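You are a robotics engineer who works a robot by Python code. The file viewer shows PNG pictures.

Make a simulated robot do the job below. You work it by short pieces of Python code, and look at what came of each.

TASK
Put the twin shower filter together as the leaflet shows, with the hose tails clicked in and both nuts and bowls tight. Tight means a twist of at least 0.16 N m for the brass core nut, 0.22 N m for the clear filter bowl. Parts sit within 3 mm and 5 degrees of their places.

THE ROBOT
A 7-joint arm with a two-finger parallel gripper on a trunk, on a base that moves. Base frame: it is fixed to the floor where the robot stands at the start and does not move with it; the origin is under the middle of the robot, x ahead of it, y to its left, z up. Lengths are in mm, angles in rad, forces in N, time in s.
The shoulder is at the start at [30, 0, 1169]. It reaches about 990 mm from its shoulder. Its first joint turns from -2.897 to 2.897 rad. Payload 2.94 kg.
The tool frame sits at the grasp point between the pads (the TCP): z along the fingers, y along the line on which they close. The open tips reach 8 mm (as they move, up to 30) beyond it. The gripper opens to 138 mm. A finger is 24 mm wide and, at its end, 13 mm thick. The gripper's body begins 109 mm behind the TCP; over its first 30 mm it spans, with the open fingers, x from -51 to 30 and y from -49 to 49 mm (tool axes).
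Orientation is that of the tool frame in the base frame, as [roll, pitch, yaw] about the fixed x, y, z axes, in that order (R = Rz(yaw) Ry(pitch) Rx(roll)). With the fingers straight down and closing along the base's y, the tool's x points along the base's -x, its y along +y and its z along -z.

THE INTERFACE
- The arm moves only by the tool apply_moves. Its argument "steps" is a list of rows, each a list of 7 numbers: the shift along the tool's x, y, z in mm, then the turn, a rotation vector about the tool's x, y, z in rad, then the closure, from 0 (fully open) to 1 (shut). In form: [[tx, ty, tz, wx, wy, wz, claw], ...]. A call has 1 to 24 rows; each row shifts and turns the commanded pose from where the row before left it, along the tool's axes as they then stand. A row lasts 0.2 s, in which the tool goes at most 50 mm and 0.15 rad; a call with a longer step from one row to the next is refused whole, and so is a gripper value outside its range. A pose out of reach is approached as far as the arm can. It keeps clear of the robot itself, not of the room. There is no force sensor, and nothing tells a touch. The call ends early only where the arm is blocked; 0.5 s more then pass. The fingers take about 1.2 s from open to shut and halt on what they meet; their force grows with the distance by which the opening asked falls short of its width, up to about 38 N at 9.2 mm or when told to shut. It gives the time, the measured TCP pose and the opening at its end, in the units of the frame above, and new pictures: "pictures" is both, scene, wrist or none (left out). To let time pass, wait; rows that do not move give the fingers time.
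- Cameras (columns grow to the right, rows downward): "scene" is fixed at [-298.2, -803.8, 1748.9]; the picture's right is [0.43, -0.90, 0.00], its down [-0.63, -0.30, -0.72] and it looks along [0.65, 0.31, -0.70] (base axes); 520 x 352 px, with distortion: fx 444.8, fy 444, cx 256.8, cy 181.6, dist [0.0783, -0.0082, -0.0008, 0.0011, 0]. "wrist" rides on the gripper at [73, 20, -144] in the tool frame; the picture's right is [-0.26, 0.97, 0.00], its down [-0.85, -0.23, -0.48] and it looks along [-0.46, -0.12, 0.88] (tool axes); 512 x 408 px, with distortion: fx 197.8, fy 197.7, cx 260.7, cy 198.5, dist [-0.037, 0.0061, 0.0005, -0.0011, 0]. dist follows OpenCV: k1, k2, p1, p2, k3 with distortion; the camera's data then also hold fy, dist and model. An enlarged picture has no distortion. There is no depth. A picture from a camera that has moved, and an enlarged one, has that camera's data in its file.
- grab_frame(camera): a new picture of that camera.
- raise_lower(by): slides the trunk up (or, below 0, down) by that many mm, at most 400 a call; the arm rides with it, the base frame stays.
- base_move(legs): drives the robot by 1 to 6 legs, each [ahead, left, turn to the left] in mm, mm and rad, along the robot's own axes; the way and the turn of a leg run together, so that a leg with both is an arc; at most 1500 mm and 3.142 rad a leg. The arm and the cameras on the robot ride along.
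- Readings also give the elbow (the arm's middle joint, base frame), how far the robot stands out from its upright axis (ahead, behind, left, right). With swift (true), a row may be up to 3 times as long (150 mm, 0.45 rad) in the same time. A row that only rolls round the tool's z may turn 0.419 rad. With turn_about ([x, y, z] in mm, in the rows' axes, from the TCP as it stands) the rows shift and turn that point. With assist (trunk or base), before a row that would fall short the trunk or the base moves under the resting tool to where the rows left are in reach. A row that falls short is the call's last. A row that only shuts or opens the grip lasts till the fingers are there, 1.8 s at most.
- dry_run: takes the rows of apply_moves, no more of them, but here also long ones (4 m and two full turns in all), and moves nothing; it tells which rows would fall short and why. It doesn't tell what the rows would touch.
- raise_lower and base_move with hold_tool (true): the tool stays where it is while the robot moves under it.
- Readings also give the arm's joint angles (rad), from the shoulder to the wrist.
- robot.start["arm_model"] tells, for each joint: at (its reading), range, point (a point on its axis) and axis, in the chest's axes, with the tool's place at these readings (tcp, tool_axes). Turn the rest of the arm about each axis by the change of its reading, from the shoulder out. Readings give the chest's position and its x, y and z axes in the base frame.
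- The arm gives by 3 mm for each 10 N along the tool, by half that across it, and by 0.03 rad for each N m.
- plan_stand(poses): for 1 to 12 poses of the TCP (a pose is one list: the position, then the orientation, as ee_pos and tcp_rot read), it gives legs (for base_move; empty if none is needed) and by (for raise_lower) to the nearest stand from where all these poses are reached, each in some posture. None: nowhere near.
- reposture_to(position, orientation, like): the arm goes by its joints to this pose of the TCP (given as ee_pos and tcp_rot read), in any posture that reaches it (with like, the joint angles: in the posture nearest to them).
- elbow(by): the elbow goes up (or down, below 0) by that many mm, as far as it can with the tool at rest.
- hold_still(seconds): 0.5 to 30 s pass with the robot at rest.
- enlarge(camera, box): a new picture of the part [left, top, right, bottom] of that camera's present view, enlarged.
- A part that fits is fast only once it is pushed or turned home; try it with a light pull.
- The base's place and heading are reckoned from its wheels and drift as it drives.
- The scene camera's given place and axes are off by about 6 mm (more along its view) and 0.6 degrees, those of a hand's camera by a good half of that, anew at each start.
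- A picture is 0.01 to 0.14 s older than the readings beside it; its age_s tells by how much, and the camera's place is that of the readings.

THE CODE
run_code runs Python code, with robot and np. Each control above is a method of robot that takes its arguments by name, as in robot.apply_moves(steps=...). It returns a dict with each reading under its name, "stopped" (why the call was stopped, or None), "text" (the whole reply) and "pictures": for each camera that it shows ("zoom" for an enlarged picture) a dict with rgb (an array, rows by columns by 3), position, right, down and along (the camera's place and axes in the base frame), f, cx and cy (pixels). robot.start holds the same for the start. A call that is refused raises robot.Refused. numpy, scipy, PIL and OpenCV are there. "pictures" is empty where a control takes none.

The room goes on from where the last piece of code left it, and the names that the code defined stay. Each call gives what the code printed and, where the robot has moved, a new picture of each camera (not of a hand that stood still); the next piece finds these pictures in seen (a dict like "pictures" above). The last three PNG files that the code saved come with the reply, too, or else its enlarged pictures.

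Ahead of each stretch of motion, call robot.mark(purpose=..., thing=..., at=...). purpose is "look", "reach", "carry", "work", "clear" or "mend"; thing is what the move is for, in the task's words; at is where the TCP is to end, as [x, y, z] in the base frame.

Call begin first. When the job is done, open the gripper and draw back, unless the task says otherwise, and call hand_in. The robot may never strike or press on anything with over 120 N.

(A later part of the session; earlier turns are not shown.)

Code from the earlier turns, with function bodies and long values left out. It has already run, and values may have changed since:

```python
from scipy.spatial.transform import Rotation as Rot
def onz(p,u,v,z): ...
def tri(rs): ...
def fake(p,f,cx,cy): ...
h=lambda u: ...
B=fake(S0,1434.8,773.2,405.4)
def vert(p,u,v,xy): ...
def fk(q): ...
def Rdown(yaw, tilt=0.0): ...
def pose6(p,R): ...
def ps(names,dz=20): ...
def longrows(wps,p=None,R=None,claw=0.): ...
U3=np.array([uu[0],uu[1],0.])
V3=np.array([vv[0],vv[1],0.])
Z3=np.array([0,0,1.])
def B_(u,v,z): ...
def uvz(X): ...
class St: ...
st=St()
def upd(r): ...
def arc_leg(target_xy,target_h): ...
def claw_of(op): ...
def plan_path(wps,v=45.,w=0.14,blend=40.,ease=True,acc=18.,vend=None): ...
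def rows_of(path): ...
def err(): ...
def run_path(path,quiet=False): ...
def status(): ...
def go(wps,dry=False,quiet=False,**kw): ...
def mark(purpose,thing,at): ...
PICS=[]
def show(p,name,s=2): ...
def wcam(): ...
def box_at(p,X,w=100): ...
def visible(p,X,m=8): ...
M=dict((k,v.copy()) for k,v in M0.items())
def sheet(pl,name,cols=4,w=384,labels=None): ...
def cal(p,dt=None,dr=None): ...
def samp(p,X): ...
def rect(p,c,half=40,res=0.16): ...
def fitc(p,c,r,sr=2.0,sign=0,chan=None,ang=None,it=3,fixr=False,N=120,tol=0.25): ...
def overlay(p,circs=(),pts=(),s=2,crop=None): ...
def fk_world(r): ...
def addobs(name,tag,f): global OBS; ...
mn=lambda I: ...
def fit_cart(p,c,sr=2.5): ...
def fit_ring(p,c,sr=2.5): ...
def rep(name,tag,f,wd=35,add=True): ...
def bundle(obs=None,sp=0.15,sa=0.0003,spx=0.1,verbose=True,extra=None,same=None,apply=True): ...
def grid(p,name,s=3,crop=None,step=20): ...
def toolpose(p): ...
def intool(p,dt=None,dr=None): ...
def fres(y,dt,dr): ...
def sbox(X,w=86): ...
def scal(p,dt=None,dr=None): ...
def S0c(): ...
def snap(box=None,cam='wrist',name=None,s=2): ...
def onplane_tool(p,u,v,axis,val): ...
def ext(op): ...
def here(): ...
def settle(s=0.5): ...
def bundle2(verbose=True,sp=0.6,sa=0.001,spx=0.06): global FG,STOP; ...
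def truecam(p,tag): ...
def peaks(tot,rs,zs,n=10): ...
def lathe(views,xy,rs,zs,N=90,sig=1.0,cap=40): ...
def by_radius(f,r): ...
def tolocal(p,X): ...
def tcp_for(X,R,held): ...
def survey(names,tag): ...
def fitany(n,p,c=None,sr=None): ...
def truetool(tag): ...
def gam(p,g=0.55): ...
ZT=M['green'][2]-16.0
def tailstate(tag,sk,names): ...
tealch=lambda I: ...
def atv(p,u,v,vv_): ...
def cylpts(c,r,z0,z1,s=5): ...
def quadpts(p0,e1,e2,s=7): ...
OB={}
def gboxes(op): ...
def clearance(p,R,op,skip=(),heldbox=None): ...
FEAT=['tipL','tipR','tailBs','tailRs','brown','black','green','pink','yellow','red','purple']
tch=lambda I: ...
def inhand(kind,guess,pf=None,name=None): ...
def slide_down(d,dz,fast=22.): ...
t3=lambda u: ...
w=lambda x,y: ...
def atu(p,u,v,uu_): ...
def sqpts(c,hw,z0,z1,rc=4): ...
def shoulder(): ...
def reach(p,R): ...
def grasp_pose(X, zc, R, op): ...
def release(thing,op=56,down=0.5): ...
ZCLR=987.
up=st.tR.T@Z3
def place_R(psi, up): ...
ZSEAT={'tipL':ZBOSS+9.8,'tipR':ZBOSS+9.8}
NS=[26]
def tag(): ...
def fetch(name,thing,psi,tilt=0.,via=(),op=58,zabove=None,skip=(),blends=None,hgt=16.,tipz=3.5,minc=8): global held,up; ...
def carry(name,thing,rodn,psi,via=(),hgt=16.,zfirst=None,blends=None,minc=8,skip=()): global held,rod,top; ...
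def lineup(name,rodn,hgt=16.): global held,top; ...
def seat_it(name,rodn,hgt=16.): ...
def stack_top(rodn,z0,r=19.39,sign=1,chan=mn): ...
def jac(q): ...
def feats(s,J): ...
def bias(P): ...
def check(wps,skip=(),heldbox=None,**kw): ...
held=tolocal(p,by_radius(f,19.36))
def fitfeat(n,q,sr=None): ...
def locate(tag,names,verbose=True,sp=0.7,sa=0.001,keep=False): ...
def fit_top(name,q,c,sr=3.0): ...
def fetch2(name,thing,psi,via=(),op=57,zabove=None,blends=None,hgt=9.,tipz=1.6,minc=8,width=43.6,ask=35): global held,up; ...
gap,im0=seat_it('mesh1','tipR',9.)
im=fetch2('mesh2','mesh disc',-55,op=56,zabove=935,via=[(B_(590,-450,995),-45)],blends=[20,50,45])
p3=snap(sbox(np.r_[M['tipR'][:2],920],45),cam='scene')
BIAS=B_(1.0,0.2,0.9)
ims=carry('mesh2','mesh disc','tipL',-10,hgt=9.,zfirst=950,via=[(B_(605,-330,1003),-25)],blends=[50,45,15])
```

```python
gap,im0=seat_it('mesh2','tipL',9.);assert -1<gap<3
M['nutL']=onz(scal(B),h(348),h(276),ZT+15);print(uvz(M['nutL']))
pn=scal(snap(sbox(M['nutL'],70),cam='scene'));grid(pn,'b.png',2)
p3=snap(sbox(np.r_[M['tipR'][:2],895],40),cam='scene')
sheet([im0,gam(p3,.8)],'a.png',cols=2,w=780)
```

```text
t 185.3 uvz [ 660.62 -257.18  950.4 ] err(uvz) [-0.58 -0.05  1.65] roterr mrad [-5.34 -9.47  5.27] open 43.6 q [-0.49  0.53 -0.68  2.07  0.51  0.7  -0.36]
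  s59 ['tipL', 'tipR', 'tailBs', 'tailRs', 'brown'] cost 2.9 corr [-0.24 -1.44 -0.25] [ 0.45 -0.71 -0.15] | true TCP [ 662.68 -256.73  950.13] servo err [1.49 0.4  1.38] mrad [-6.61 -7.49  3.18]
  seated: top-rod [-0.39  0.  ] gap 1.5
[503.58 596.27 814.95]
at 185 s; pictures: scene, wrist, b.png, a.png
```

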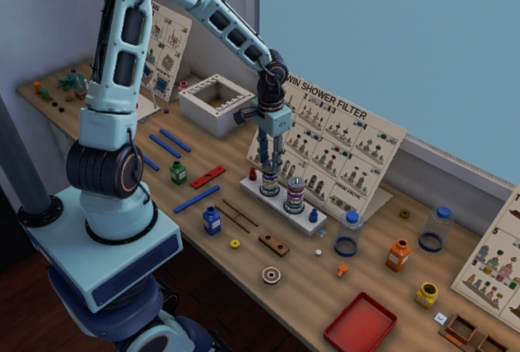

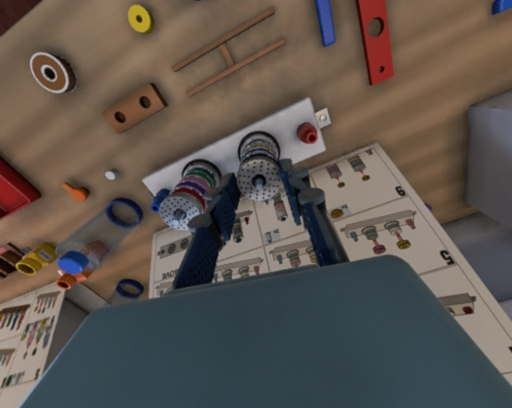

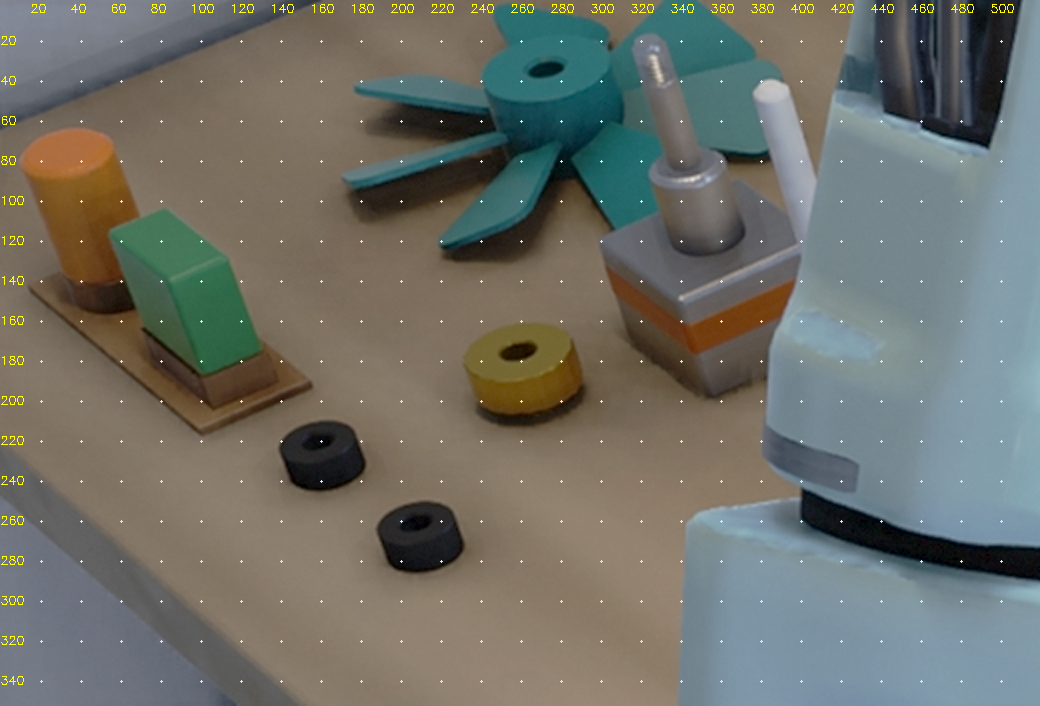

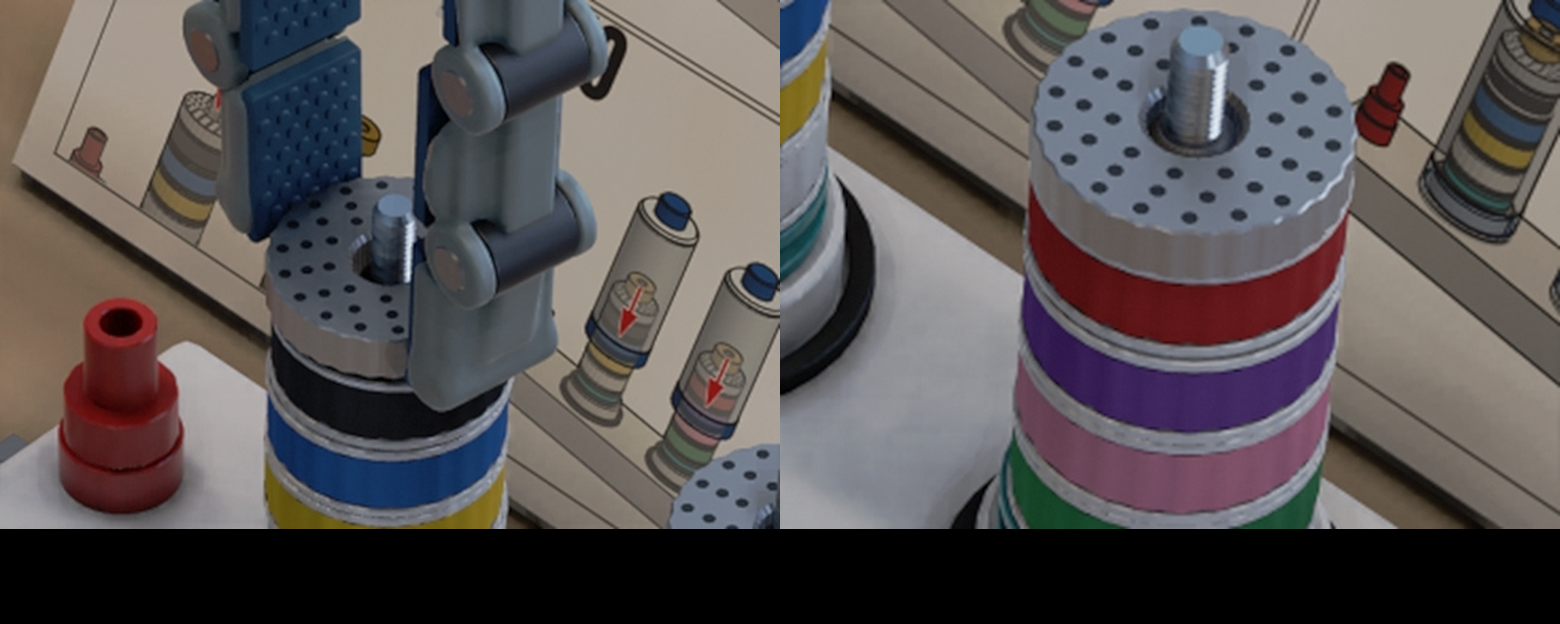

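```python
GR=np.eye(3);Gt=np.zeros(3)   # reported frame -> my map
def upd(r):
    st.r=r; st.p=GR@np.array(r['ee_pos'],float)+Gt; st.R=GR@Rot.from_euler('xyz',r['tcp_rot']).as_matrix(); st.open=r['opening']; st.q=np.array(r['joint angles']); st.t=r['time_s']
    st.base=r['robot x, y, heading']
    if r.get('stopped'): print('STOPPED:',r['stopped'])
def snap(box=None,cam='wrist',name=None,s=2):
    if box is None: r=robot.grab_frame(camera=cam); p=r['pictures'][cam]
    else: r=robot.enlarge(camera=cam,box=[int(round(b)) for b in box]); p=r['pictures']['zoom']
    p=dict(p); p['cam']=cam; p['t']=st.t; p['open']=st.open; p['id']=len(PICS); PICS.append(p)
    if cam=='wrist':
        p['position']=GR@np.array(p['position'])+Gt
        for k in('right','down','along'): p[k]=GR@np.array(p[k])
        p['tp'],p['tR']=toolpose(p)
    if name: show(p,name,s)
    return p
def shoulder(): return GR@(np.array(st.r['chest position'])+np.array(st.r['chest axes']).T@[30,0,0])+Gt
def baseT():
    x_,y_,hd=st.base;C=np.array(st.r['chest axes']);hd=np.arctan2(C[0,1],C[0,0])
    return GR@Rot.from_euler('z',hd).as_matrix(),GR@np.array([x_,y_,0])+Gt
def drive(du,dv):
    R0_,t0=baseT();d=R0_.T@B_(du,dv,0)
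    r=robot.base_move(legs=[[float(d[0]),float(d[1]),0.]]);upd(r);R1_,t1=baseT()
    st.cp=R1_@R0_.T@(st.cp-t0)+t1;st.cR=R1_@R0_.T@st.cR
    print('base',uvz(t1),st.base,'shoulder',uvz(shoulder()));status()
def reframe(dR,c0,dt):
    # the map sees the robot turned by dR about c0 and shifted by dt
    global GR,Gt
    T=lambda X:dR@(X-c0)+c0+dt
    GR=dR@GR;Gt=T(Gt);st.cp=T(st.cp);st.cR=dR@st.cR;upd(st.r)
b=onz(pn,h(712),h(394),ZT);b2=onz(pn,h(627),h(338),ZT);print('motor',uvz(b),uvz(b2))
OB['motor']=np.vstack([sqpts(b+B_(20,20,0),20,800,830,1),cylpts(b+B_(20,20,0),10,830,852),cylpts(b+B_(20,20,0),4,852,884)])
hub=onz(pn,h(546),h(68),ZT+22);print('fan',uvz(hub),uvz(onz(pn,h(445),h(248),ZT+14)));OB['fan']=cylpts(hub,60,800,818)
g_=onz(pn,h(213),h(405),ZT+3);print('green block',uvz(g_));OB['gblock']=sqpts(g_+B_(9,17,0),17,800,848)
print([(y,clearance(np.r_[M['nutL'][:2],ZT+36],Rdown(np.radians(y)),40)[:2]) for y in range(-15,106,15)])
release('mesh disc',56,down=1.2)
a=st.cp.copy();R2=Rdown(np.radians(5));DV=215.
tg=np.r_[M['nutL'][:2],968]-V3*DV
wp=[(np.r_[a[:2],1000],st.cR,claw_of(56)),(B_(590,90,1000),Rdown(0.),claw_of(44)),(tg,R2,claw_of(40))]
assert check(wp,skip=('stackL',),blend=[20,120])>10
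mark('reach','brass core nut',np.r_[M['nutL'][:2],836])
go(wp,blend=[20,120])
drive(0,DV)
pf=snap();p=snap(box_at(cal(pf),M['nutL'],100),name='a.png')
```

```text
motor [535.91 569.65 799.95] [533.72 606.77 799.95]
fan [569.46 698.75 821.95] [514.13 653.36 813.95]
green block [445.6  647.6  802.95]
[(-15, (14.4, 'motor')), (0, (18.7, 'motor')), (15, (11.2, 'motor')), (30, (3.7, 'motor')), (45, (1.3, 'motor')), (60, (0.0, 'motor')), (75, (0.0, 'motor')), (90, (0.0, 'motor')), (105, (0.0, 'motor'))]
  check: 19 rows; nearest (21.7, 'rodL', 4, 1, array([ 661., -257.,  960.])) | every row is in reach
t 190.3 uvz [498.56 379.08 966.2 ] err(uvz) [-5.02 -2.2  -1.8 ] roterr mrad [-7.38 -2.68  6.5 ] open 40.4 q [-1.39  1.03 -0.49  0.98  0.44  1.23  0.87]
base [208.27  -7.62   0.  ] [193.7, -76.9, -0.345] shoulder [ 240.52   -8.11 1168.4 ]
t 193.0 uvz [500.09 591.34 967.1 ] err(uvz) [-0.87 -2.05 -0.9 ] roterr mrad [-5.39 -2.49  7.45] open 40.4 q [-1.39  1.03 -0.49  0.98  0.44  1.23  0.86]
at 193 s; pictures: scene, wrist, a.png
```

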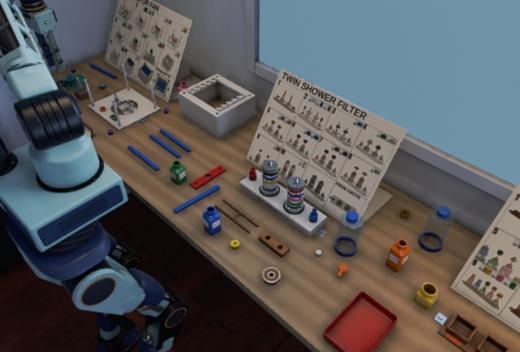

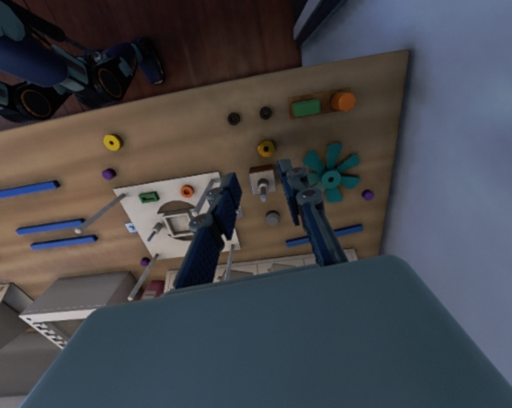

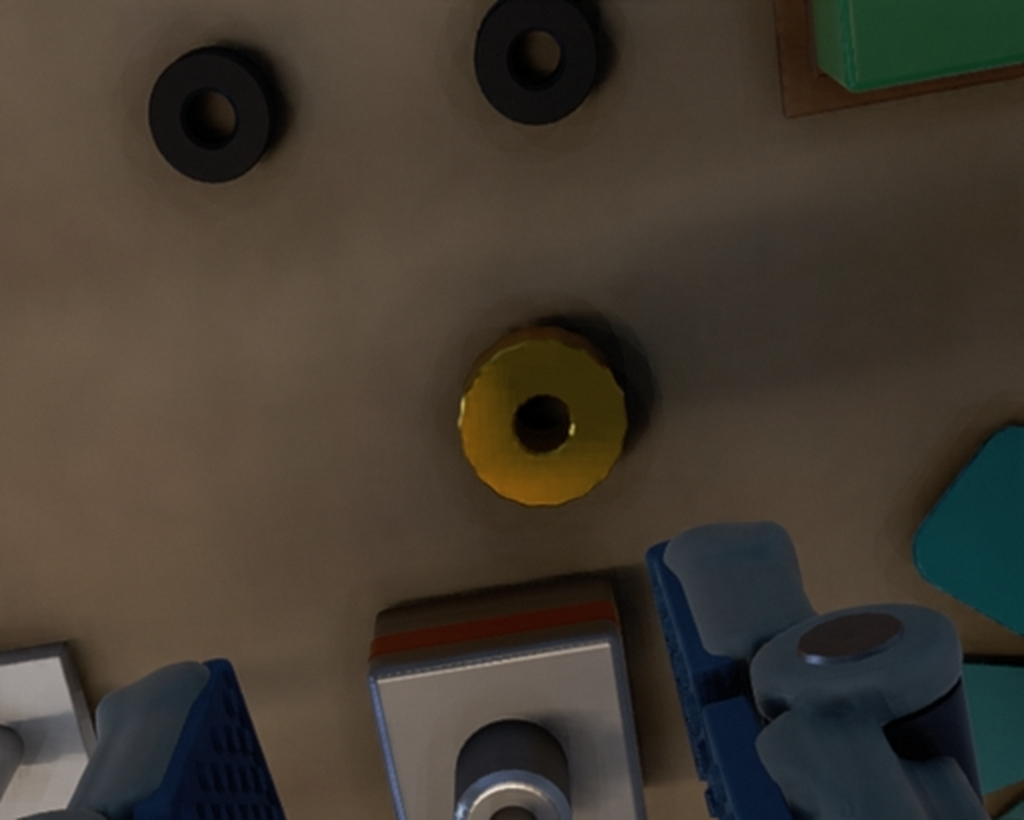

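```python
def fit_nut(q,c,sr=2.5):
    g=fitc(q,c,12.7,sr=sr,sign=-1,chan=lambda I:I[...,0]+I[...,1]-2*I[...,2],tol=0.35)
    f=fitc(q,g['c'],4.35,sr=0.9,sign=1,chan=lambda I:I[...,0]+I[...,1],tol=0.15);f['outer']=g;return f
X=onz(cal(p),h(543),h(423),ZT+15);f=fit_nut(p,X);print(uvz(f['c']),f['r'],f['n'],uvz(f['outer']['c']),f['outer']['r'],'TCP',uvz(p['tp']))
d=f['c']-M['nutL'];d[2]=0;print('map shift',uvz(d));reframe(np.eye(3),st.cp,-d)
pf=here()
ZG=ZT+3.5+ext(26)
c=np.r_[M['nutL'][:2],ZG+4]-st.e
wp=[(np.r_[c[:2],930],st.cR,claw_of(40)),(c,st.cR,claw_of(40))];assert check(wp,blend=20)>8
go(wp,blend=20)
pf=here();p=snap(box_at(cal(pf),M['nutL'],86));f=fit_nut(p,M['nutL'],4.0);print(uvz(f['c']),f['r'],f['n'],uvz(f['outer']['c']),f['outer']['r'],'in tool',tolocal(p,f['c']))
sheet([overlay(gam(p),[(f['c'],f['r']),(f['outer']['c'],f['outer']['r'])],crop=(f['c'],32),s=3)],'a.png',cols=1,w=780)
```

```text
[505.94 601.14 814.95] 4.423411767485323 0.7166666666666667 [506.03 601.28 814.95] 12.70118473428766 TCP [500.91 592.14 967.41]
map shift [2.36 4.87 0.  ]
  cam-TCP [498.55 587.27 967.41] err [-0.05 -1.25 -0.59] rot mrad [-5.06 -1.37  4.03] open 40.4
  check: 6 rows; nearest (17.0, 'motor', 9, 6, array([504., 598., 839.])) | every row is in reach
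t 194.5 uvz [504.47 595.87 836.6 ] err(uvz) [ 0.84 -1.66 -1.99] roterr mrad [-5.39 -2.49  7.45] open 40.4 q [-1.35  1.24 -0.43  0.92  0.46  1.06  0.86]
  cam-TCP [505.55 594.91 836.67] err [ 1.93 -2.61 -1.92] rot mrad [-6.65 -3.19  6.49] open 40.4
[504.15 596.27 814.95] 4.7275002065949385 0.8166666666666667 [503.88 596.34 814.95] 12.560715386640622 in tool [ 1.33  1.64 21.7 ]
at 194 s; pictures: scene, wrist, a.png
```

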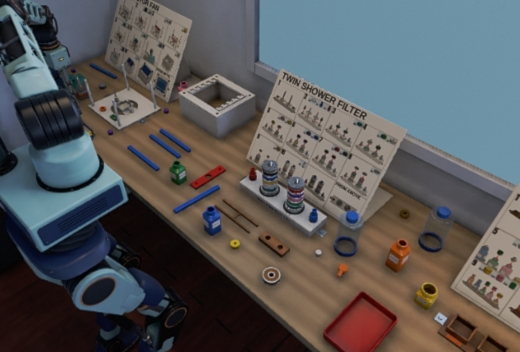

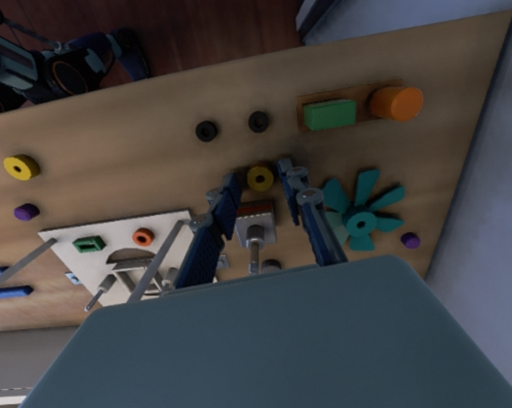

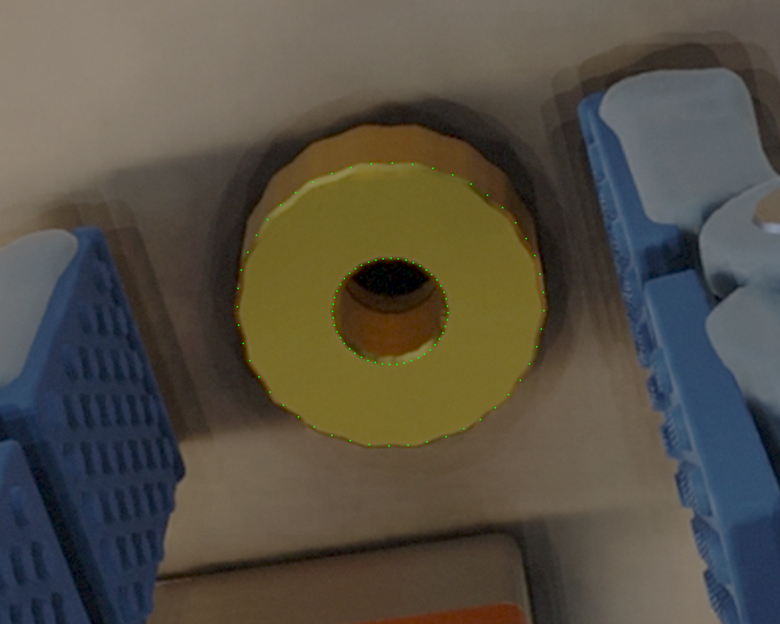

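```python
c=st.cp+pf['tR']@np.array([1.45,1.64,2.7]);Rc=Rot.from_rotvec(-st.ea*[1,1,0]*0.7).as_matrix()@st.cR
run_path([(c+[0,0,1],Rc,claw_of(37)),(c,Rc,claw_of(33)),(c,Rc,claw_of(19))])
pf=here();p=snap(box_at(cal(pf),M['nutL'],86));f=fit_nut(p,M['nutL'],3.0);print(uvz(f['c']),f['r'],f['n'],uvz(f['outer']['c']),f['outer']['r'],'in tool',tolocal(p,f['c']),tolocal(p,f['outer']['c']))
held=tolocal(p,f['c']);up=p['tR'].T@Z3;print(up*1000)
sheet([overlay(gam(p),[(f['c'],f['r']),(f['outer']['c'],f['outer']['r'])],crop=(f['c'],32),s=3)],'a.png',cols=1,w=780)
```

```text
t 195.5 uvz [501.52 596.41 835.2 ] err(uvz) [-0.52 -2.59 -0.67] roterr mrad [-4.33  0.79  7.46] open 25.2 q [-1.35  1.25 -0.42  0.92  0.47  1.06  0.86]
  cam-TCP [504.16 598.14 835.7 ] err [ 2.12 -0.87 -0.18] rot mrad [-3.95  1.05  6.42] open 25.2
[506.34 598.36 814.95] 4.799741700239978 0.8166666666666667 [506.03 598.29 814.95] 12.77481833331728 in tool [-2.26  0.   20.74] [-1.95 -0.04 20.74]
[   3.22    0.99 -999.99]
at 196 s; pictures: scene, wrist, a.png
```

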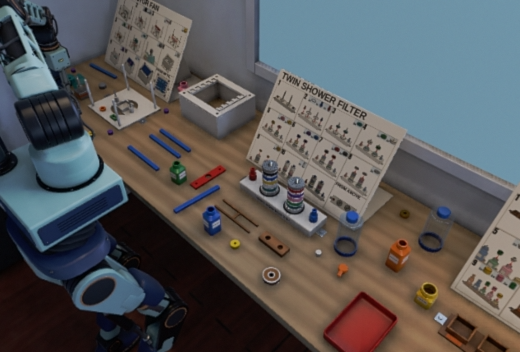

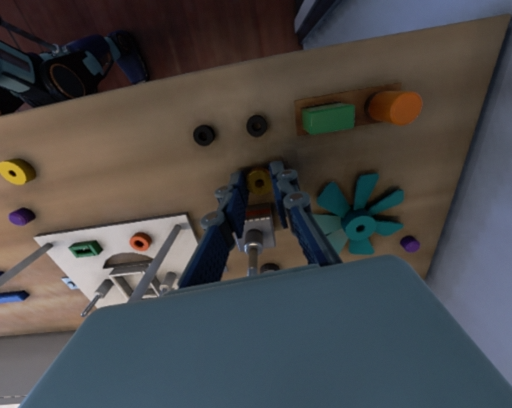

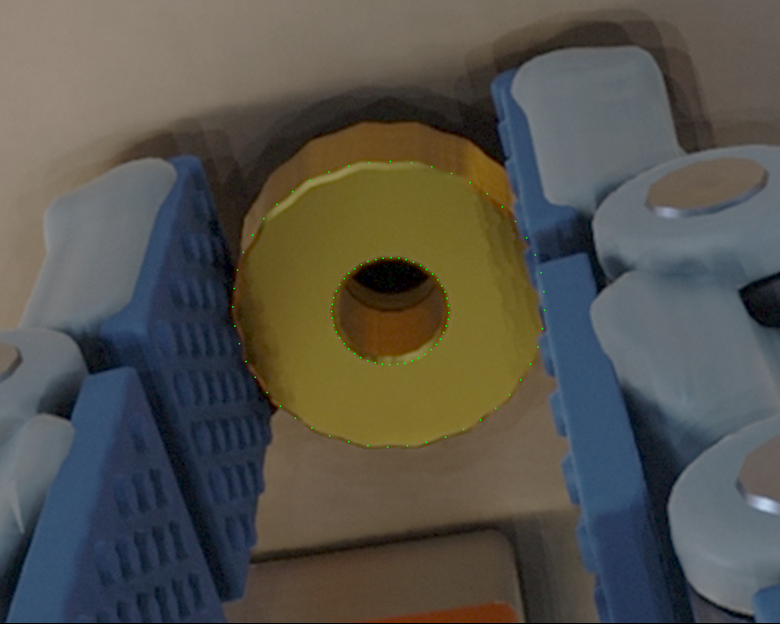

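```python
held=np.array([-1.4,0,19.3]);DV=-367.
a=st.cp.copy();R1=Rdown(np.radians(165));rod=M['tipL']
end=tcp_for(rod+[0,0,24+15],R1,held)
tg=end-V3*DV
wp=[(np.r_[a[:2],985],st.cR,st.claw),((a+tg)/2*[1,1,0]+[0,0,1000],Rdown(np.radians(85)),st.claw),(tg,R1,st.claw)]
HBn=(np.array([[-14,-13,19]]),np.array([[13,13,35]]))
assert check(wp,blend=[35,80],heldbox=HBn)>8
mark('carry','brass core nut',end-[0,0,30])
go(wp,blend=[35,80])
drive(0,DV);print(st.r['text'])
pf=snap(name='a.png')
```

```text
check: 26 rows; nearest (19.0, 'motor', 12, 1, array([502., 599., 848.])) | every row is in reach
t 201.5 uvz [667.98 111.14 998.  ] err(uvz) [2.12 1.59 1.02] roterr mrad [-5.06 -9.01  7.15] open 25.2 q [-0.32  0.39 -0.04  1.94  0.01  0.8  -2.62]
base [ 205.39 -377.84    0.  ] [70.9, -421.0, -0.358] shoulder [ 236.91 -380.56 1166.7 ]
t 205.3 uvz [ 668.55 -262.96  997.8 ] err(uvz) [ 1.72 -1.09  0.82] roterr mrad [-8.76 -6.91  7.6 ] open 25.2 q [-0.32  0.39 -0.04  1.94  0.01  0.81 -2.62]
time_s: 205.3
ee_pos: [545.8, -467.8, 997.8]
tcp_rot: [3.135, -0.009, -0.608]
opening: 25.2
joint angles: [-0.323, 0.394, -0.044, 1.937, 0.01, 0.806, -2.615]
elbow: [269.1, -439.0, 1486.6]
trunk travel left (down, up): [-388.0, 66.0]
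robot x, y, heading: [70.9, -421.0, -0.358]
stands out: [549.0, 283.0, 283.0, 283.0]
chest position: [71.6, -423.6, 1166.7]
chest axes: [[0.9366, -0.3504, 0.0], [0.3504, 0.9366, -0.0002], [0.0001, 0.0002, 1.0]]
at 205 s; pictures: scene, wrist, a.png
```

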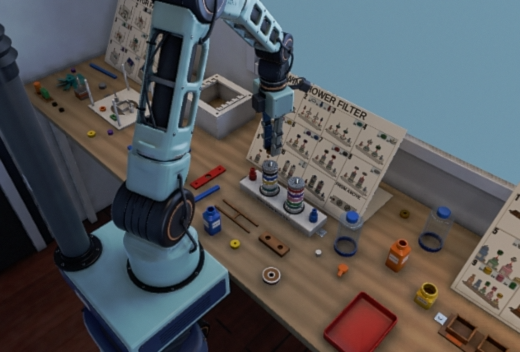

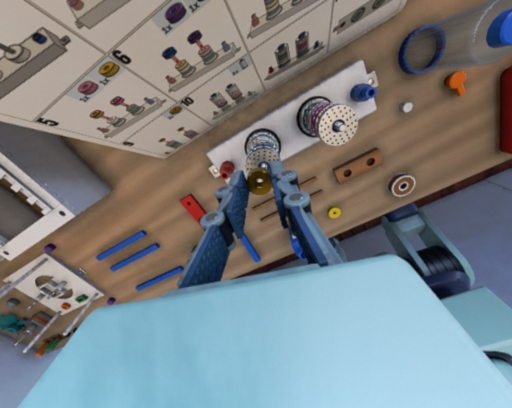

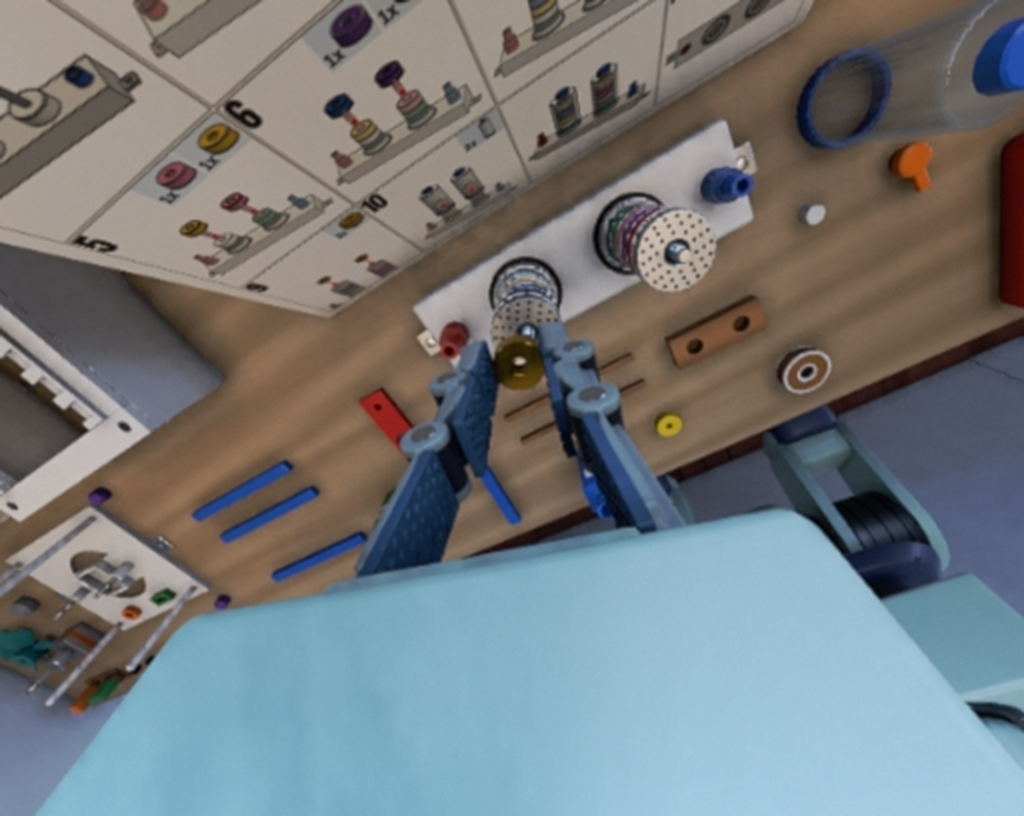

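```python
pc=cal(pf);pk=dict(tipR=(677,253),tailBs=(741,184),brown=(808,372),tipL=(530,332),tailRs=(449,351))
Aq=np.array([onz(pc,h(u),h(v),M[n][2]) for n,(u,v) in pk.items()]);Bq=np.array([M[n] for n in pk]);print([uvz(d_)[:2] for d_ in Bq-Aq])
def rigid2(Aq,Bq):
    ca,cb=Aq.mean(0),Bq.mean(0);a_=(Aq-ca)[:,:2];b_=(Bq-cb)[:,:2];th=np.arctan2((a_[:,0]*b_[:,1]-a_[:,1]*b_[:,0]).sum(),(a_*b_).sum())
    return Rot.from_euler('z',th).as_matrix(),ca,(cb-ca)*[1,1,0],th
dR,c0,dt_,th=rigid2(Aq,Bq);print(th,uvz(dt_));reframe(dR,c0,dt_)
FEAT=['tipL','tipR','tailBs','tailRs','brown']
o=locate(tag(),FEAT,sp=1.5,sa=0.003)
e=STOP['s%d'%NS[0]];reframe(Rot.from_euler('z',e[5]).as_matrix(),cal(o['full'])['position'],e[:3]*[1,1,0])
t=tag();o=locate(t,FEAT)
def nutview(t,o,z=None,name='a.png'):
    top=st.tp+st.tR@held;p=snap(box_at(cal(o['full']),top,86));q=truecam(p,t);f=fit_nut(q,top,2.0)
    print('  nut top - tip',uvz(top-rod),'fit',uvz(f['c']-rod),'r %.2f n %.2f'%(f['r'],f['n']),'outer',uvz(f['outer']['c']-rod),'%.2f'%f['outer']['r'])
    p2=scal(snap(sbox(top-[0,0,10],45),cam='scene'));top=f['c']
    cs=[(top,12.7),(top-[0,0,11],12.7),(top,4.75),(rod,3),(np.r_[rod[:2],924.8],21.8)]
    sheet([overlay(gam(q,.7),cs,crop=(top,30),s=3),overlay(gam(p2,.7),cs,crop=(top-[0,0,14],32),s=3)],name,cols=2,w=780);return f,q,p2
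f,q,p2=nutview(t,o)
```

```text
[array([-1.81,  7.96]), array([ 0.88, 10.66]), array([ 1.53, 10.97]), array([-3.05, 15.02]), array([ 0.63, 11.47])]
0.0051606642826749006 [-0.36 11.21  0.  ]
  s60 ['tipR', 'tailBs', 'tailRs', 'brown'] cost 1.5 corr [ 2.41 -0.46  0.12] [ 1.36  0.07 -0.13] | true TCP [ 670.39 -253.74  998.63] servo err [ 4.35 -3.3   1.65] mrad [-8.27 -6.79  7.32]
  s61 ['tipR', 'tailBs', 'tailRs', 'brown'] cost 1.4 corr [-0.09  0.08  0.11] [ 0.97 -0.13 -0.18] | true TCP [ 670.33 -253.71  998.59] servo err [ 1.88 -2.82  1.61] mrad [-8.66 -6.98  7.28]
  nut top - tip [ 4.6   3.58 40.6 ] fit [ 4.39  3.38 40.6 ] r 4.79 n 0.42 outer [ 4.68  3.39 40.6 ] 12.57
at 205 s; pictures: a.png
```

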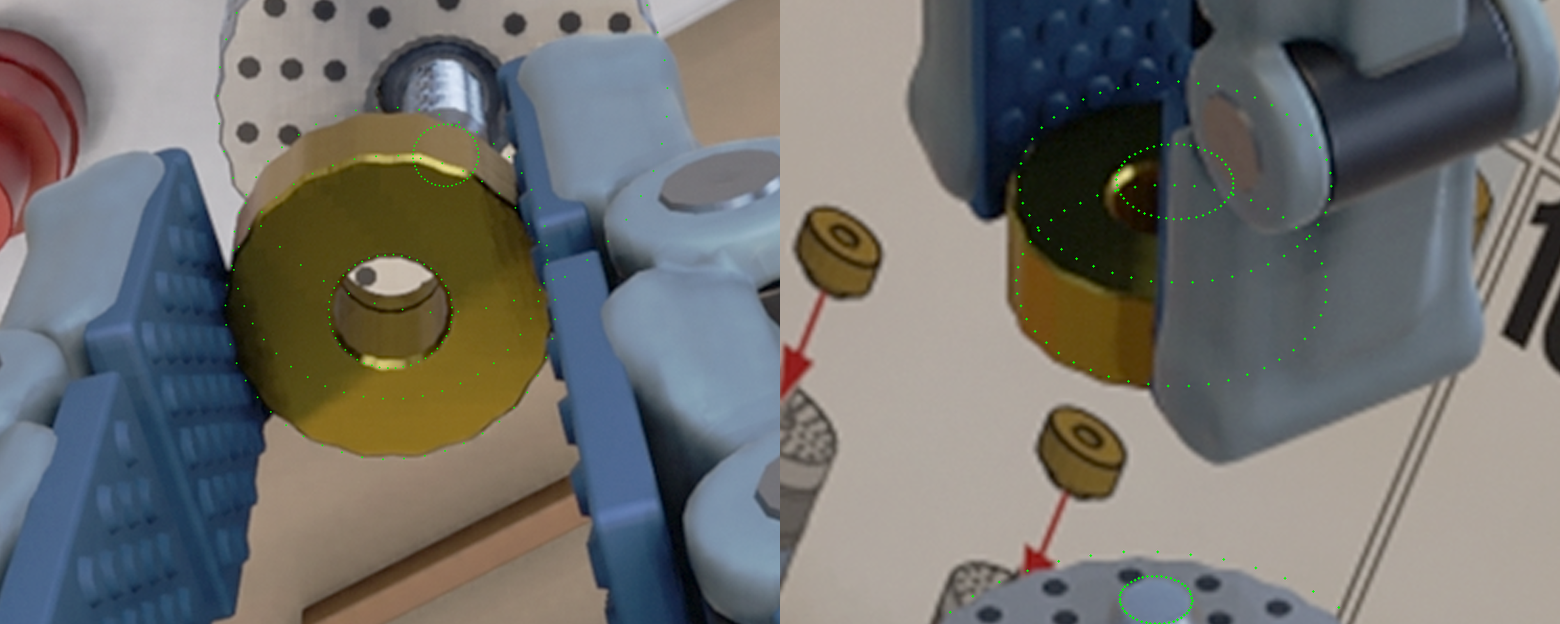

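```python
held=np.array([-1.75,0.1,20.3]);up=np.array([0.002,0,-1.])
def aim(Pt,Rt,k=1.0): return Pt-st.e*k, Rot.from_rotvec(-st.ea*[1,1,0]*k).as_matrix()@Rt
psi0=np.radians(172)
Rt=place_R(psi0,up);Pt=tcp_for(rod+[0,0,3+15],Rt,held);c,Rc=aim(Pt,Rt,0.9)
go([(c+[0,0,8],Rc,st.claw),(c,Rc,st.claw)],blend=5,v=12,acc=8,w=0.1)
t=tag();o=locate(t,FEAT);f,q,p2=nutview(t,o);print(st.r['text'].split('\n')[6])
```

```text
t 206.4 uvz [ 667.12 -257.64  976.9 ] err(uvz) [ 2.59 -2.94  1.36] roterr mrad [-9.08 -4.11  5.03] open 25.2 q [-0.28  0.43 -0.01  1.96  0.    0.75 -2.74]
  s62 ['tipR', 'tailBs', 'tailRs', 'brown'] cost 3.3 corr [ 0.96 -0.39  0.42] [-0.78 -0.5   1.73] | true TCP [ 667.28 -258.24  977.95] servo err [ 2.75 -3.54  2.41] mrad [-9.56 -3.87  5.34]
  nut top - tip [ 1.01 -1.05 18.97] fit [ 0.72 -1.02 18.97] r 4.81 n 0.62 outer [ 1.05 -0.99 18.97] 12.68
joints allow a turn about the tool's z of: [6.283, -1.222]
at 206 s; pictures: scene, wrist, a.png
```

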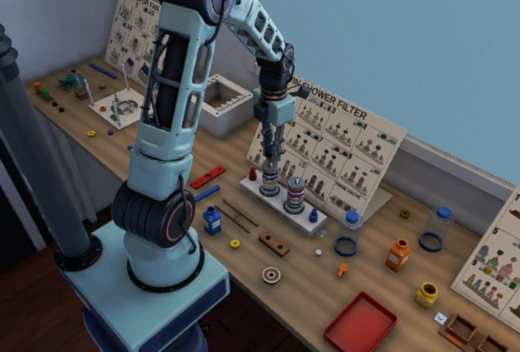

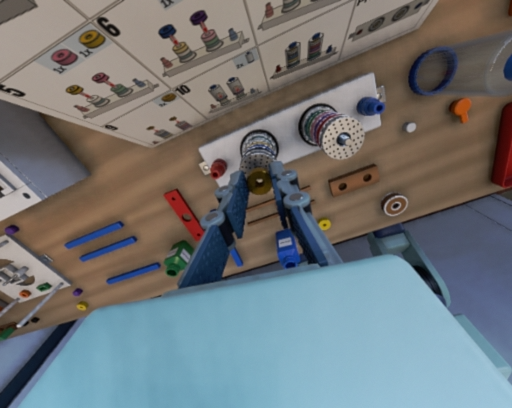

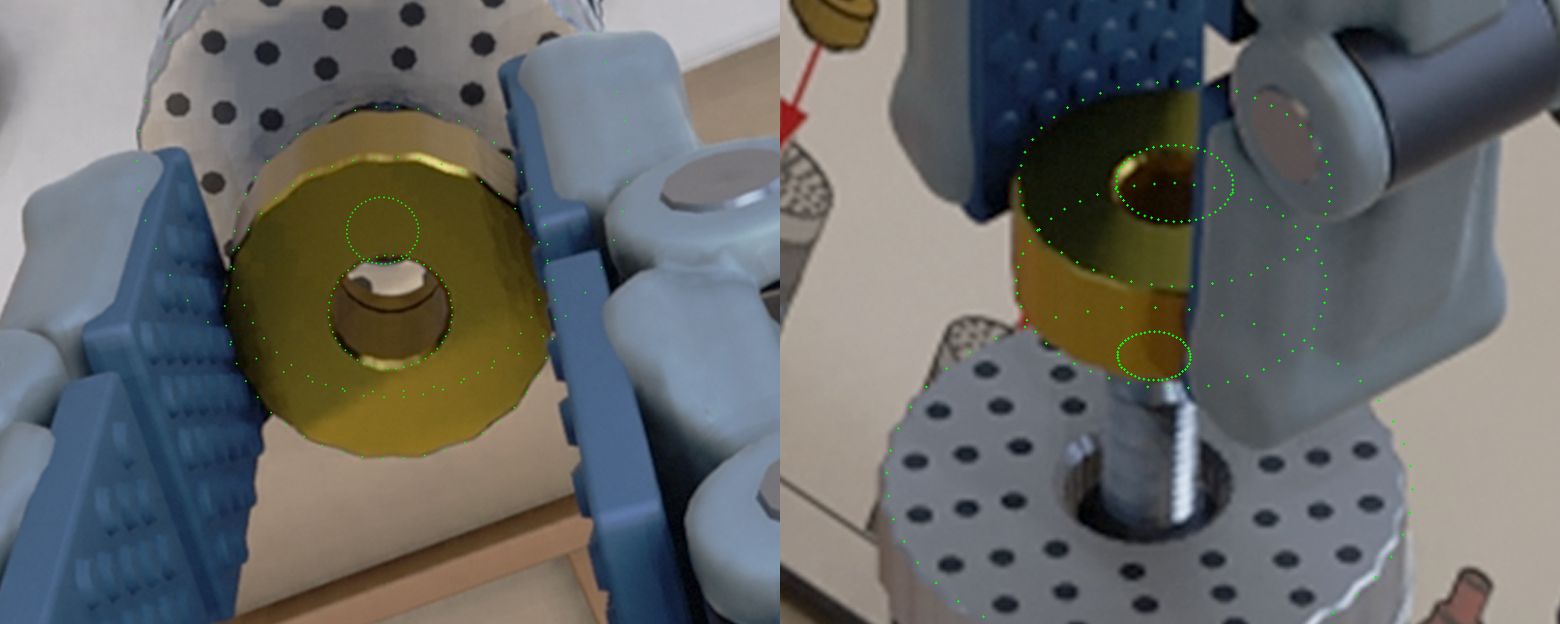

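```python
e_free=st.e.copy()
a=st.cp.copy();d=B_(-0.9,1.0,0)
mark('work','brass core nut',a+d-[0,0,18])
run_path([(a+d+[0,0,z_],st.cR,st.claw) for z_ in(-1,-3,-5.5,-8,-10)])
t=tag();o=locate(t,FEAT);f,q,p2=nutview(t,o);print('lag',uvz(st.e-e_free))
```

```text
t 207.8 uvz [ 667.74 -254.34  967.  ] err(uvz) [ 4.11 -0.64  1.46] roterr mrad [-9.09 -4.1   3.03] open 25.2 q [-0.28  0.44 -0.01  1.97  0.    0.73 -2.74]
  s63 ['tipR', 'tailBs', 'tailRs', 'brown'] cost 2.1 corr [-0.59 -0.37  0.11] [0.5  0.53 0.67] | true TCP [ 666.52 -257.48  967.39] servo err [ 2.89 -3.78  1.85] mrad [-10.19  -5.7    3.7 ]
  nut top - tip [ 0.29 -0.3   8.41] fit [-0.11 -0.26  8.41] r 4.73 n 0.67 outer [ 0.35 -0.23  8.41] 12.62
lag [ 0.14 -0.24 -0.56]
at 208 s; pictures: scene, wrist, a.png
```

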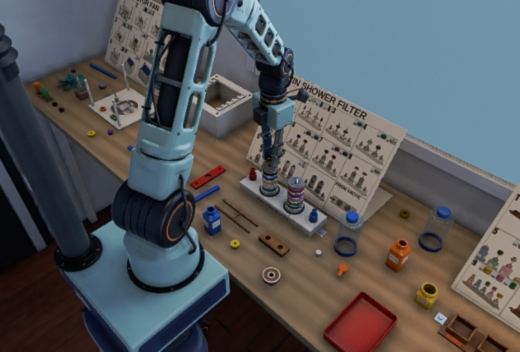

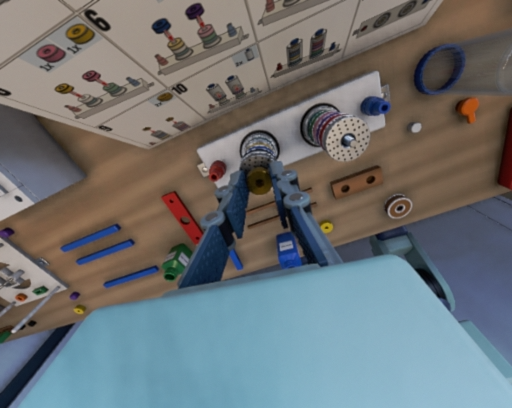

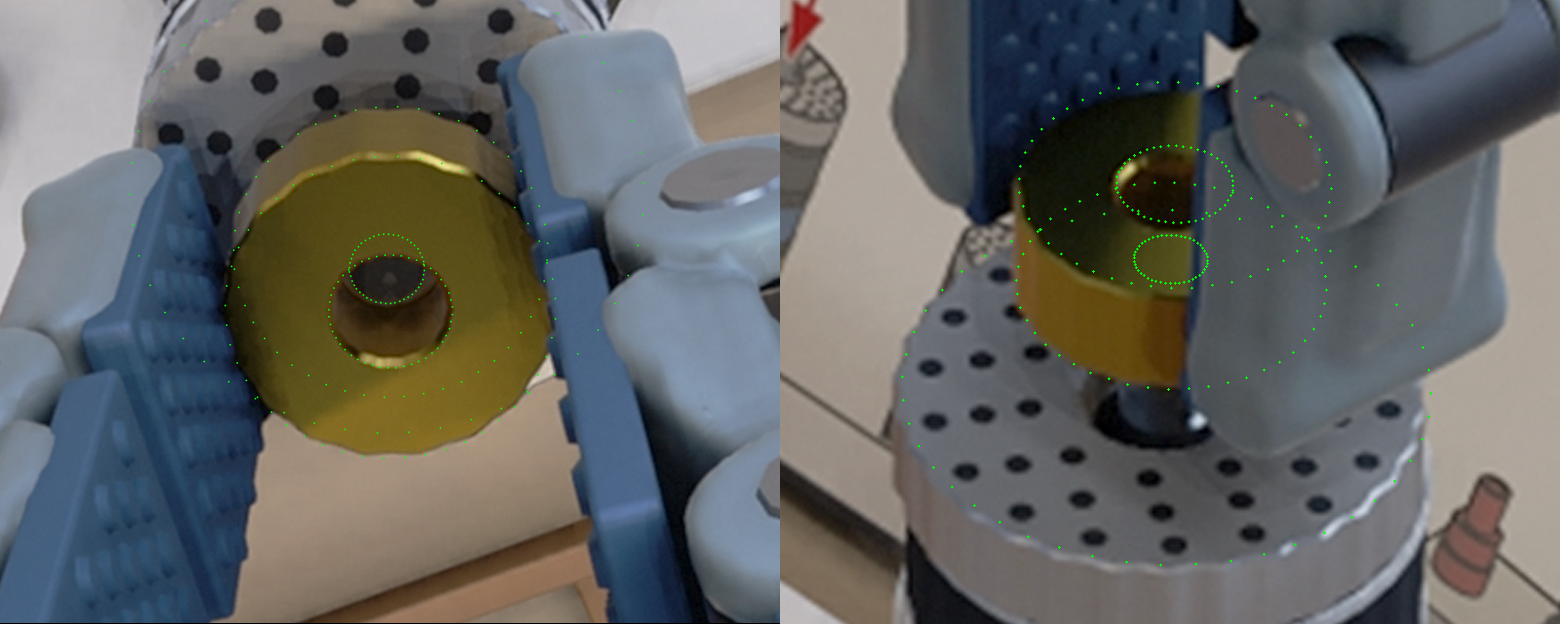

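```python
e_free=st.e.copy();a=st.cp.copy()
run_path([(a+[0,0,z_],st.cR,st.claw) for z_ in(-2,-4,-5.5)])
t=tag();o=locate(t,FEAT);f,q,p2=nutview(t,o);print('lag',uvz(st.e-e_free))
```

```text
t 208.6 uvz [ 666.64 -257.18  964.8 ] err(uvz) [ 3.01 -3.48  4.76] roterr mrad [-10.63  -7.92   2.02] open 25.2 q [-0.28  0.45 -0.01  1.97 -0.    0.72 -2.74]
  s64 ['tipR', 'tailBs', 'tailRs', 'brown'] cost 5.4 corr [ 1.    0.83 -0.83] [-0.76  1.93  0.85] | true TCP [ 666.67 -257.21  965.8 ] servo err [ 3.04 -3.51  5.77] mrad [-10.54  -6.2    3.86]
  nut top - tip [ 0.44 -0.04  6.82] fit [ 0.28 -0.08  6.82] r 4.72 n 0.67 outer [ 0.71 -0.03  6.82] 12.64
lag [0.15 0.27 3.92]
at 209 s; pictures: scene, wrist, a.png
```

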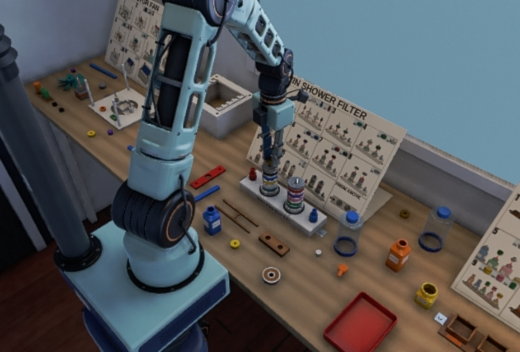

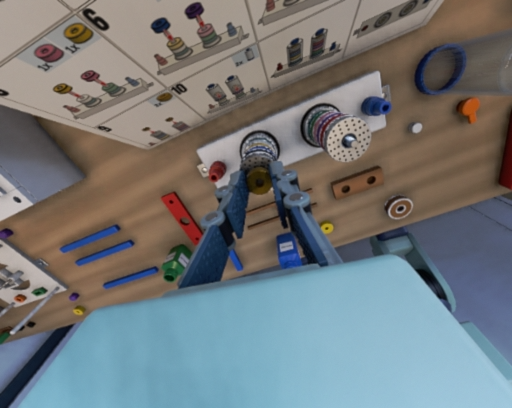

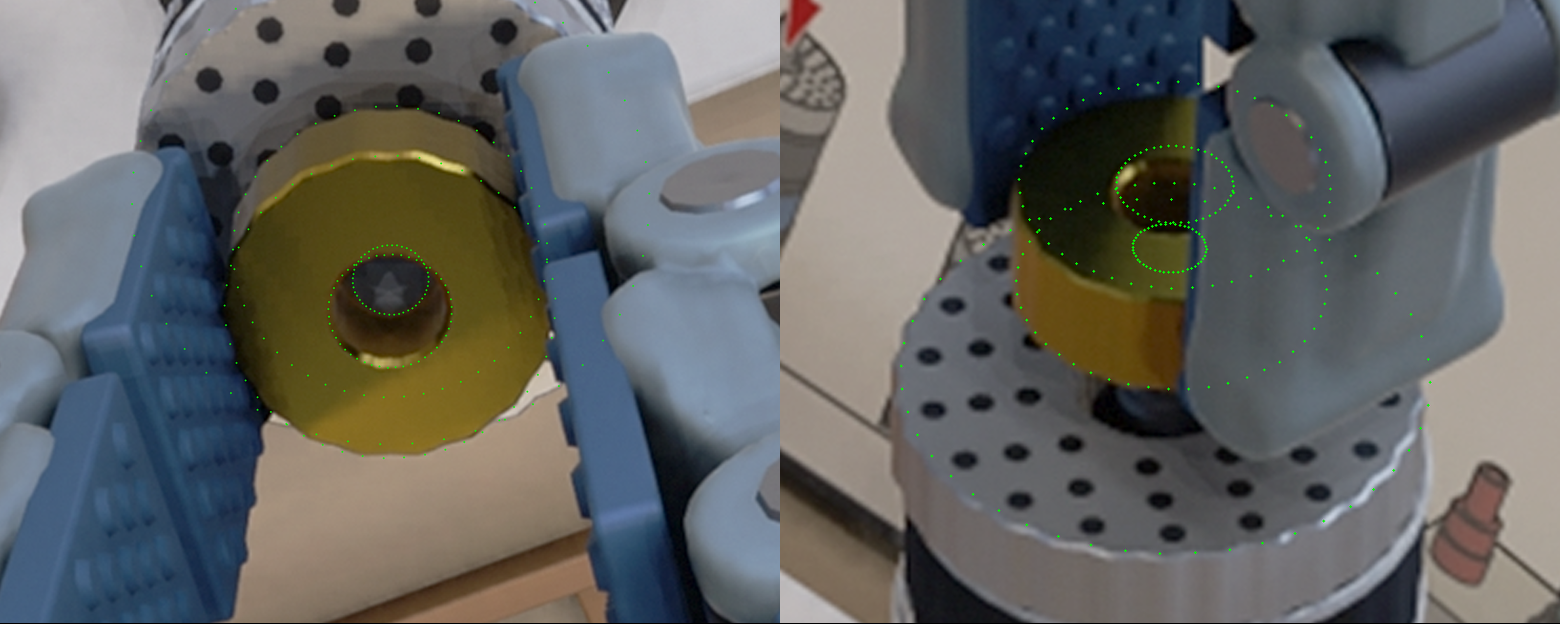

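```python
def turn(ang,about,dz=0.,step=0.3,dxy=None,claw=None,quiet=False):
    n=int(np.ceil(abs(ang)/step))+(1 if abs(ang)>step*1.5 else 0);w_=np.ones(n)
    if n>2: w_[0]=w_[-1]=0.5
    fr=np.cumsum(w_)/w_.sum();P0=st.cp+st.cR@about;R0_=st.cR.copy();path=[]
    for f_ in fr:
        R=R0_@Rot.from_euler('z',ang*f_).as_matrix();P=P0+[0,0,dz*f_]+(0 if dxy is None else np.array(dxy)*min(1,f_*3))
        path.append((P-R@about,R,st.claw if claw is None else claw))
    run_path(path,quiet)
def psi_of(R): v_=-R[:,0];return np.degrees(np.arctan2(v_@V3,v_@U3))
HIST=[]
def look(name='a.png'):
    t=tag();o=locate(t,FEAT);f,q,p2=nutview(t,o,name=name);HIST.append((psi_of(st.tR),st.tp[2]));print('  psi %.1f'%psi_of(st.tR),'TCP z %.2f'%st.tp[2]);return f
try:
    turn(2.8,held*[1,1,0],dz=0.5)
except robot.Refused as ex:
    print('refused',ex)
f=look()
```

```text
t 211.3 uvz [ 661.62 -256.23  964.4 ] err(uvz) [ 1.43 -2.23  3.85] roterr mrad [-2.79 -4.38 11.84] open 25.2 q [-0.83  0.53 -0.67  1.99  0.47  0.78 -0.35]
  s65 ['tipL', 'tipR', 'tailBs', 'tailRs'] cost 10.2 corr [-1.09 -2.18  0.36] [-1.1   0.06  2.52] | true TCP [ 662.58 -257.63  964.63] servo err [ 2.39 -3.62  4.09] mrad [-4.01 -4.81 11.38]
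  nut top - tip [-0.23  0.01  5.66] fit [-0.08  0.01  5.66] r 4.82 n 0.90 outer [-0.17  0.02  5.66] 12.60
  psi 12.2 TCP z 964.63
at 211 s; pictures: scene, wrist, a.png
```

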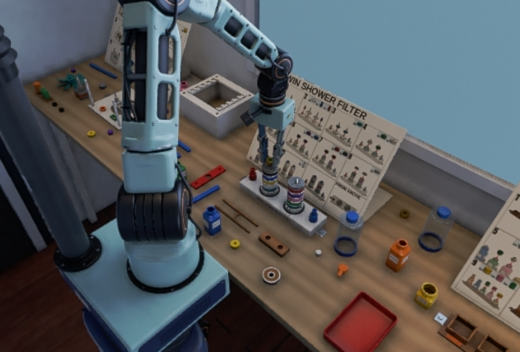

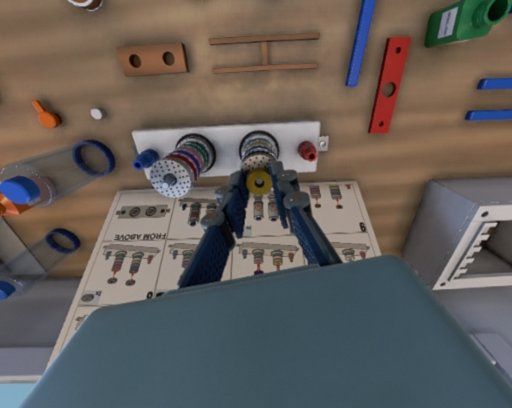

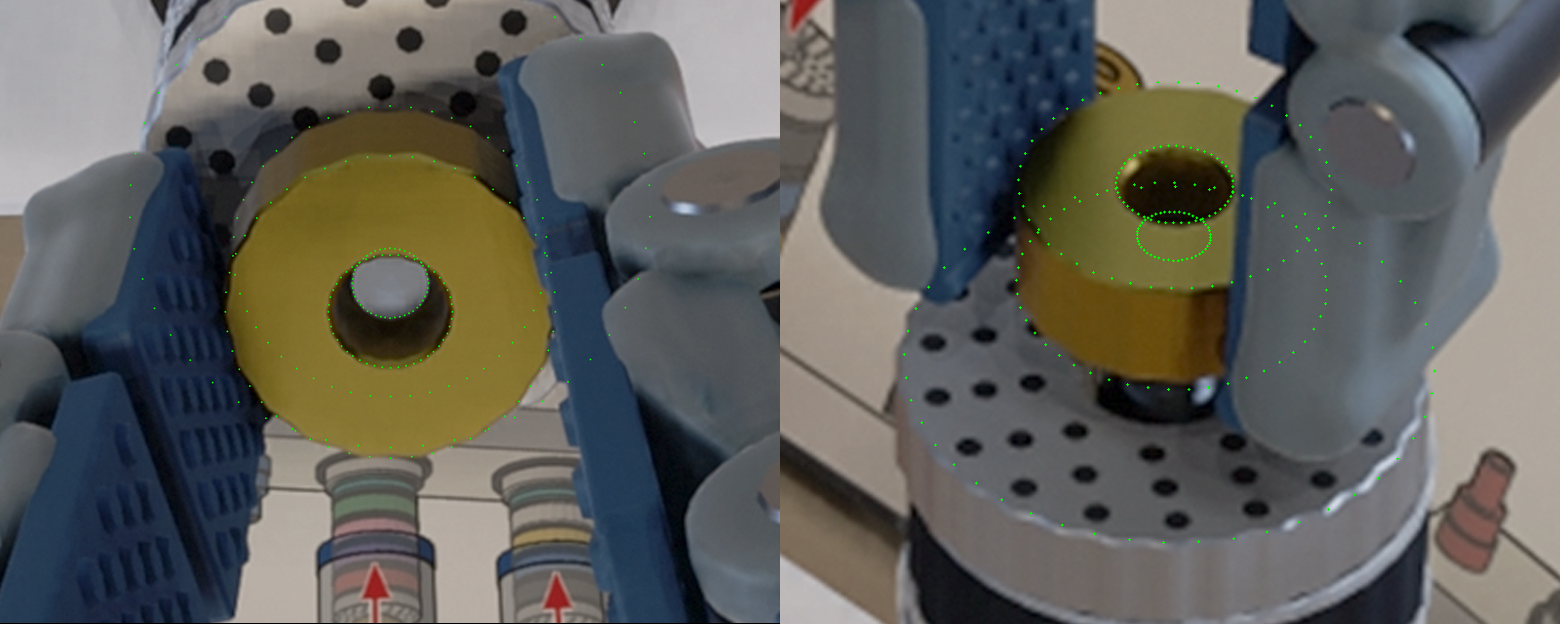

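```python
print(st.r['text'].split('\n')[6])
turn(3.4,held*[1,1,0],dz=-0.6)
f=look();print(st.r['text'].split('\n')[6])
```

```text
joints allow a turn about the tool's z of: [3.84, -4.014]
t 214.5 uvz [ 666.72 -255.34  964.6 ] err(uvz) [ 3.08 -1.79  4.66] roterr mrad [-7.12 -8.36  6.83] open 25.2 q [-1.22  0.96 -1.32  1.98  1.06  1.14  2.61]
  s66 ['tailBs', 'tailRs', 'brown'] cost 12.3 corr [ 1.88  0.42 -0.62] [ 0.69 -1.56  5.2 ] | true TCP [ 666.3  -256.96  963.47] servo err [ 2.67 -3.41  3.53] mrad [ -7.49 -10.81  11.98]
  nut top - tip [0.17 0.11 4.47] fit [0.2  0.15 4.47] r 4.32 n 0.58 outer [0.29 0.33 4.47] 12.73
  psi 177.5 TCP z 963.47
joints allow a turn about the tool's z of: [0.524, -6.283]
at 214 s; pictures: scene, wrist, a.png
```

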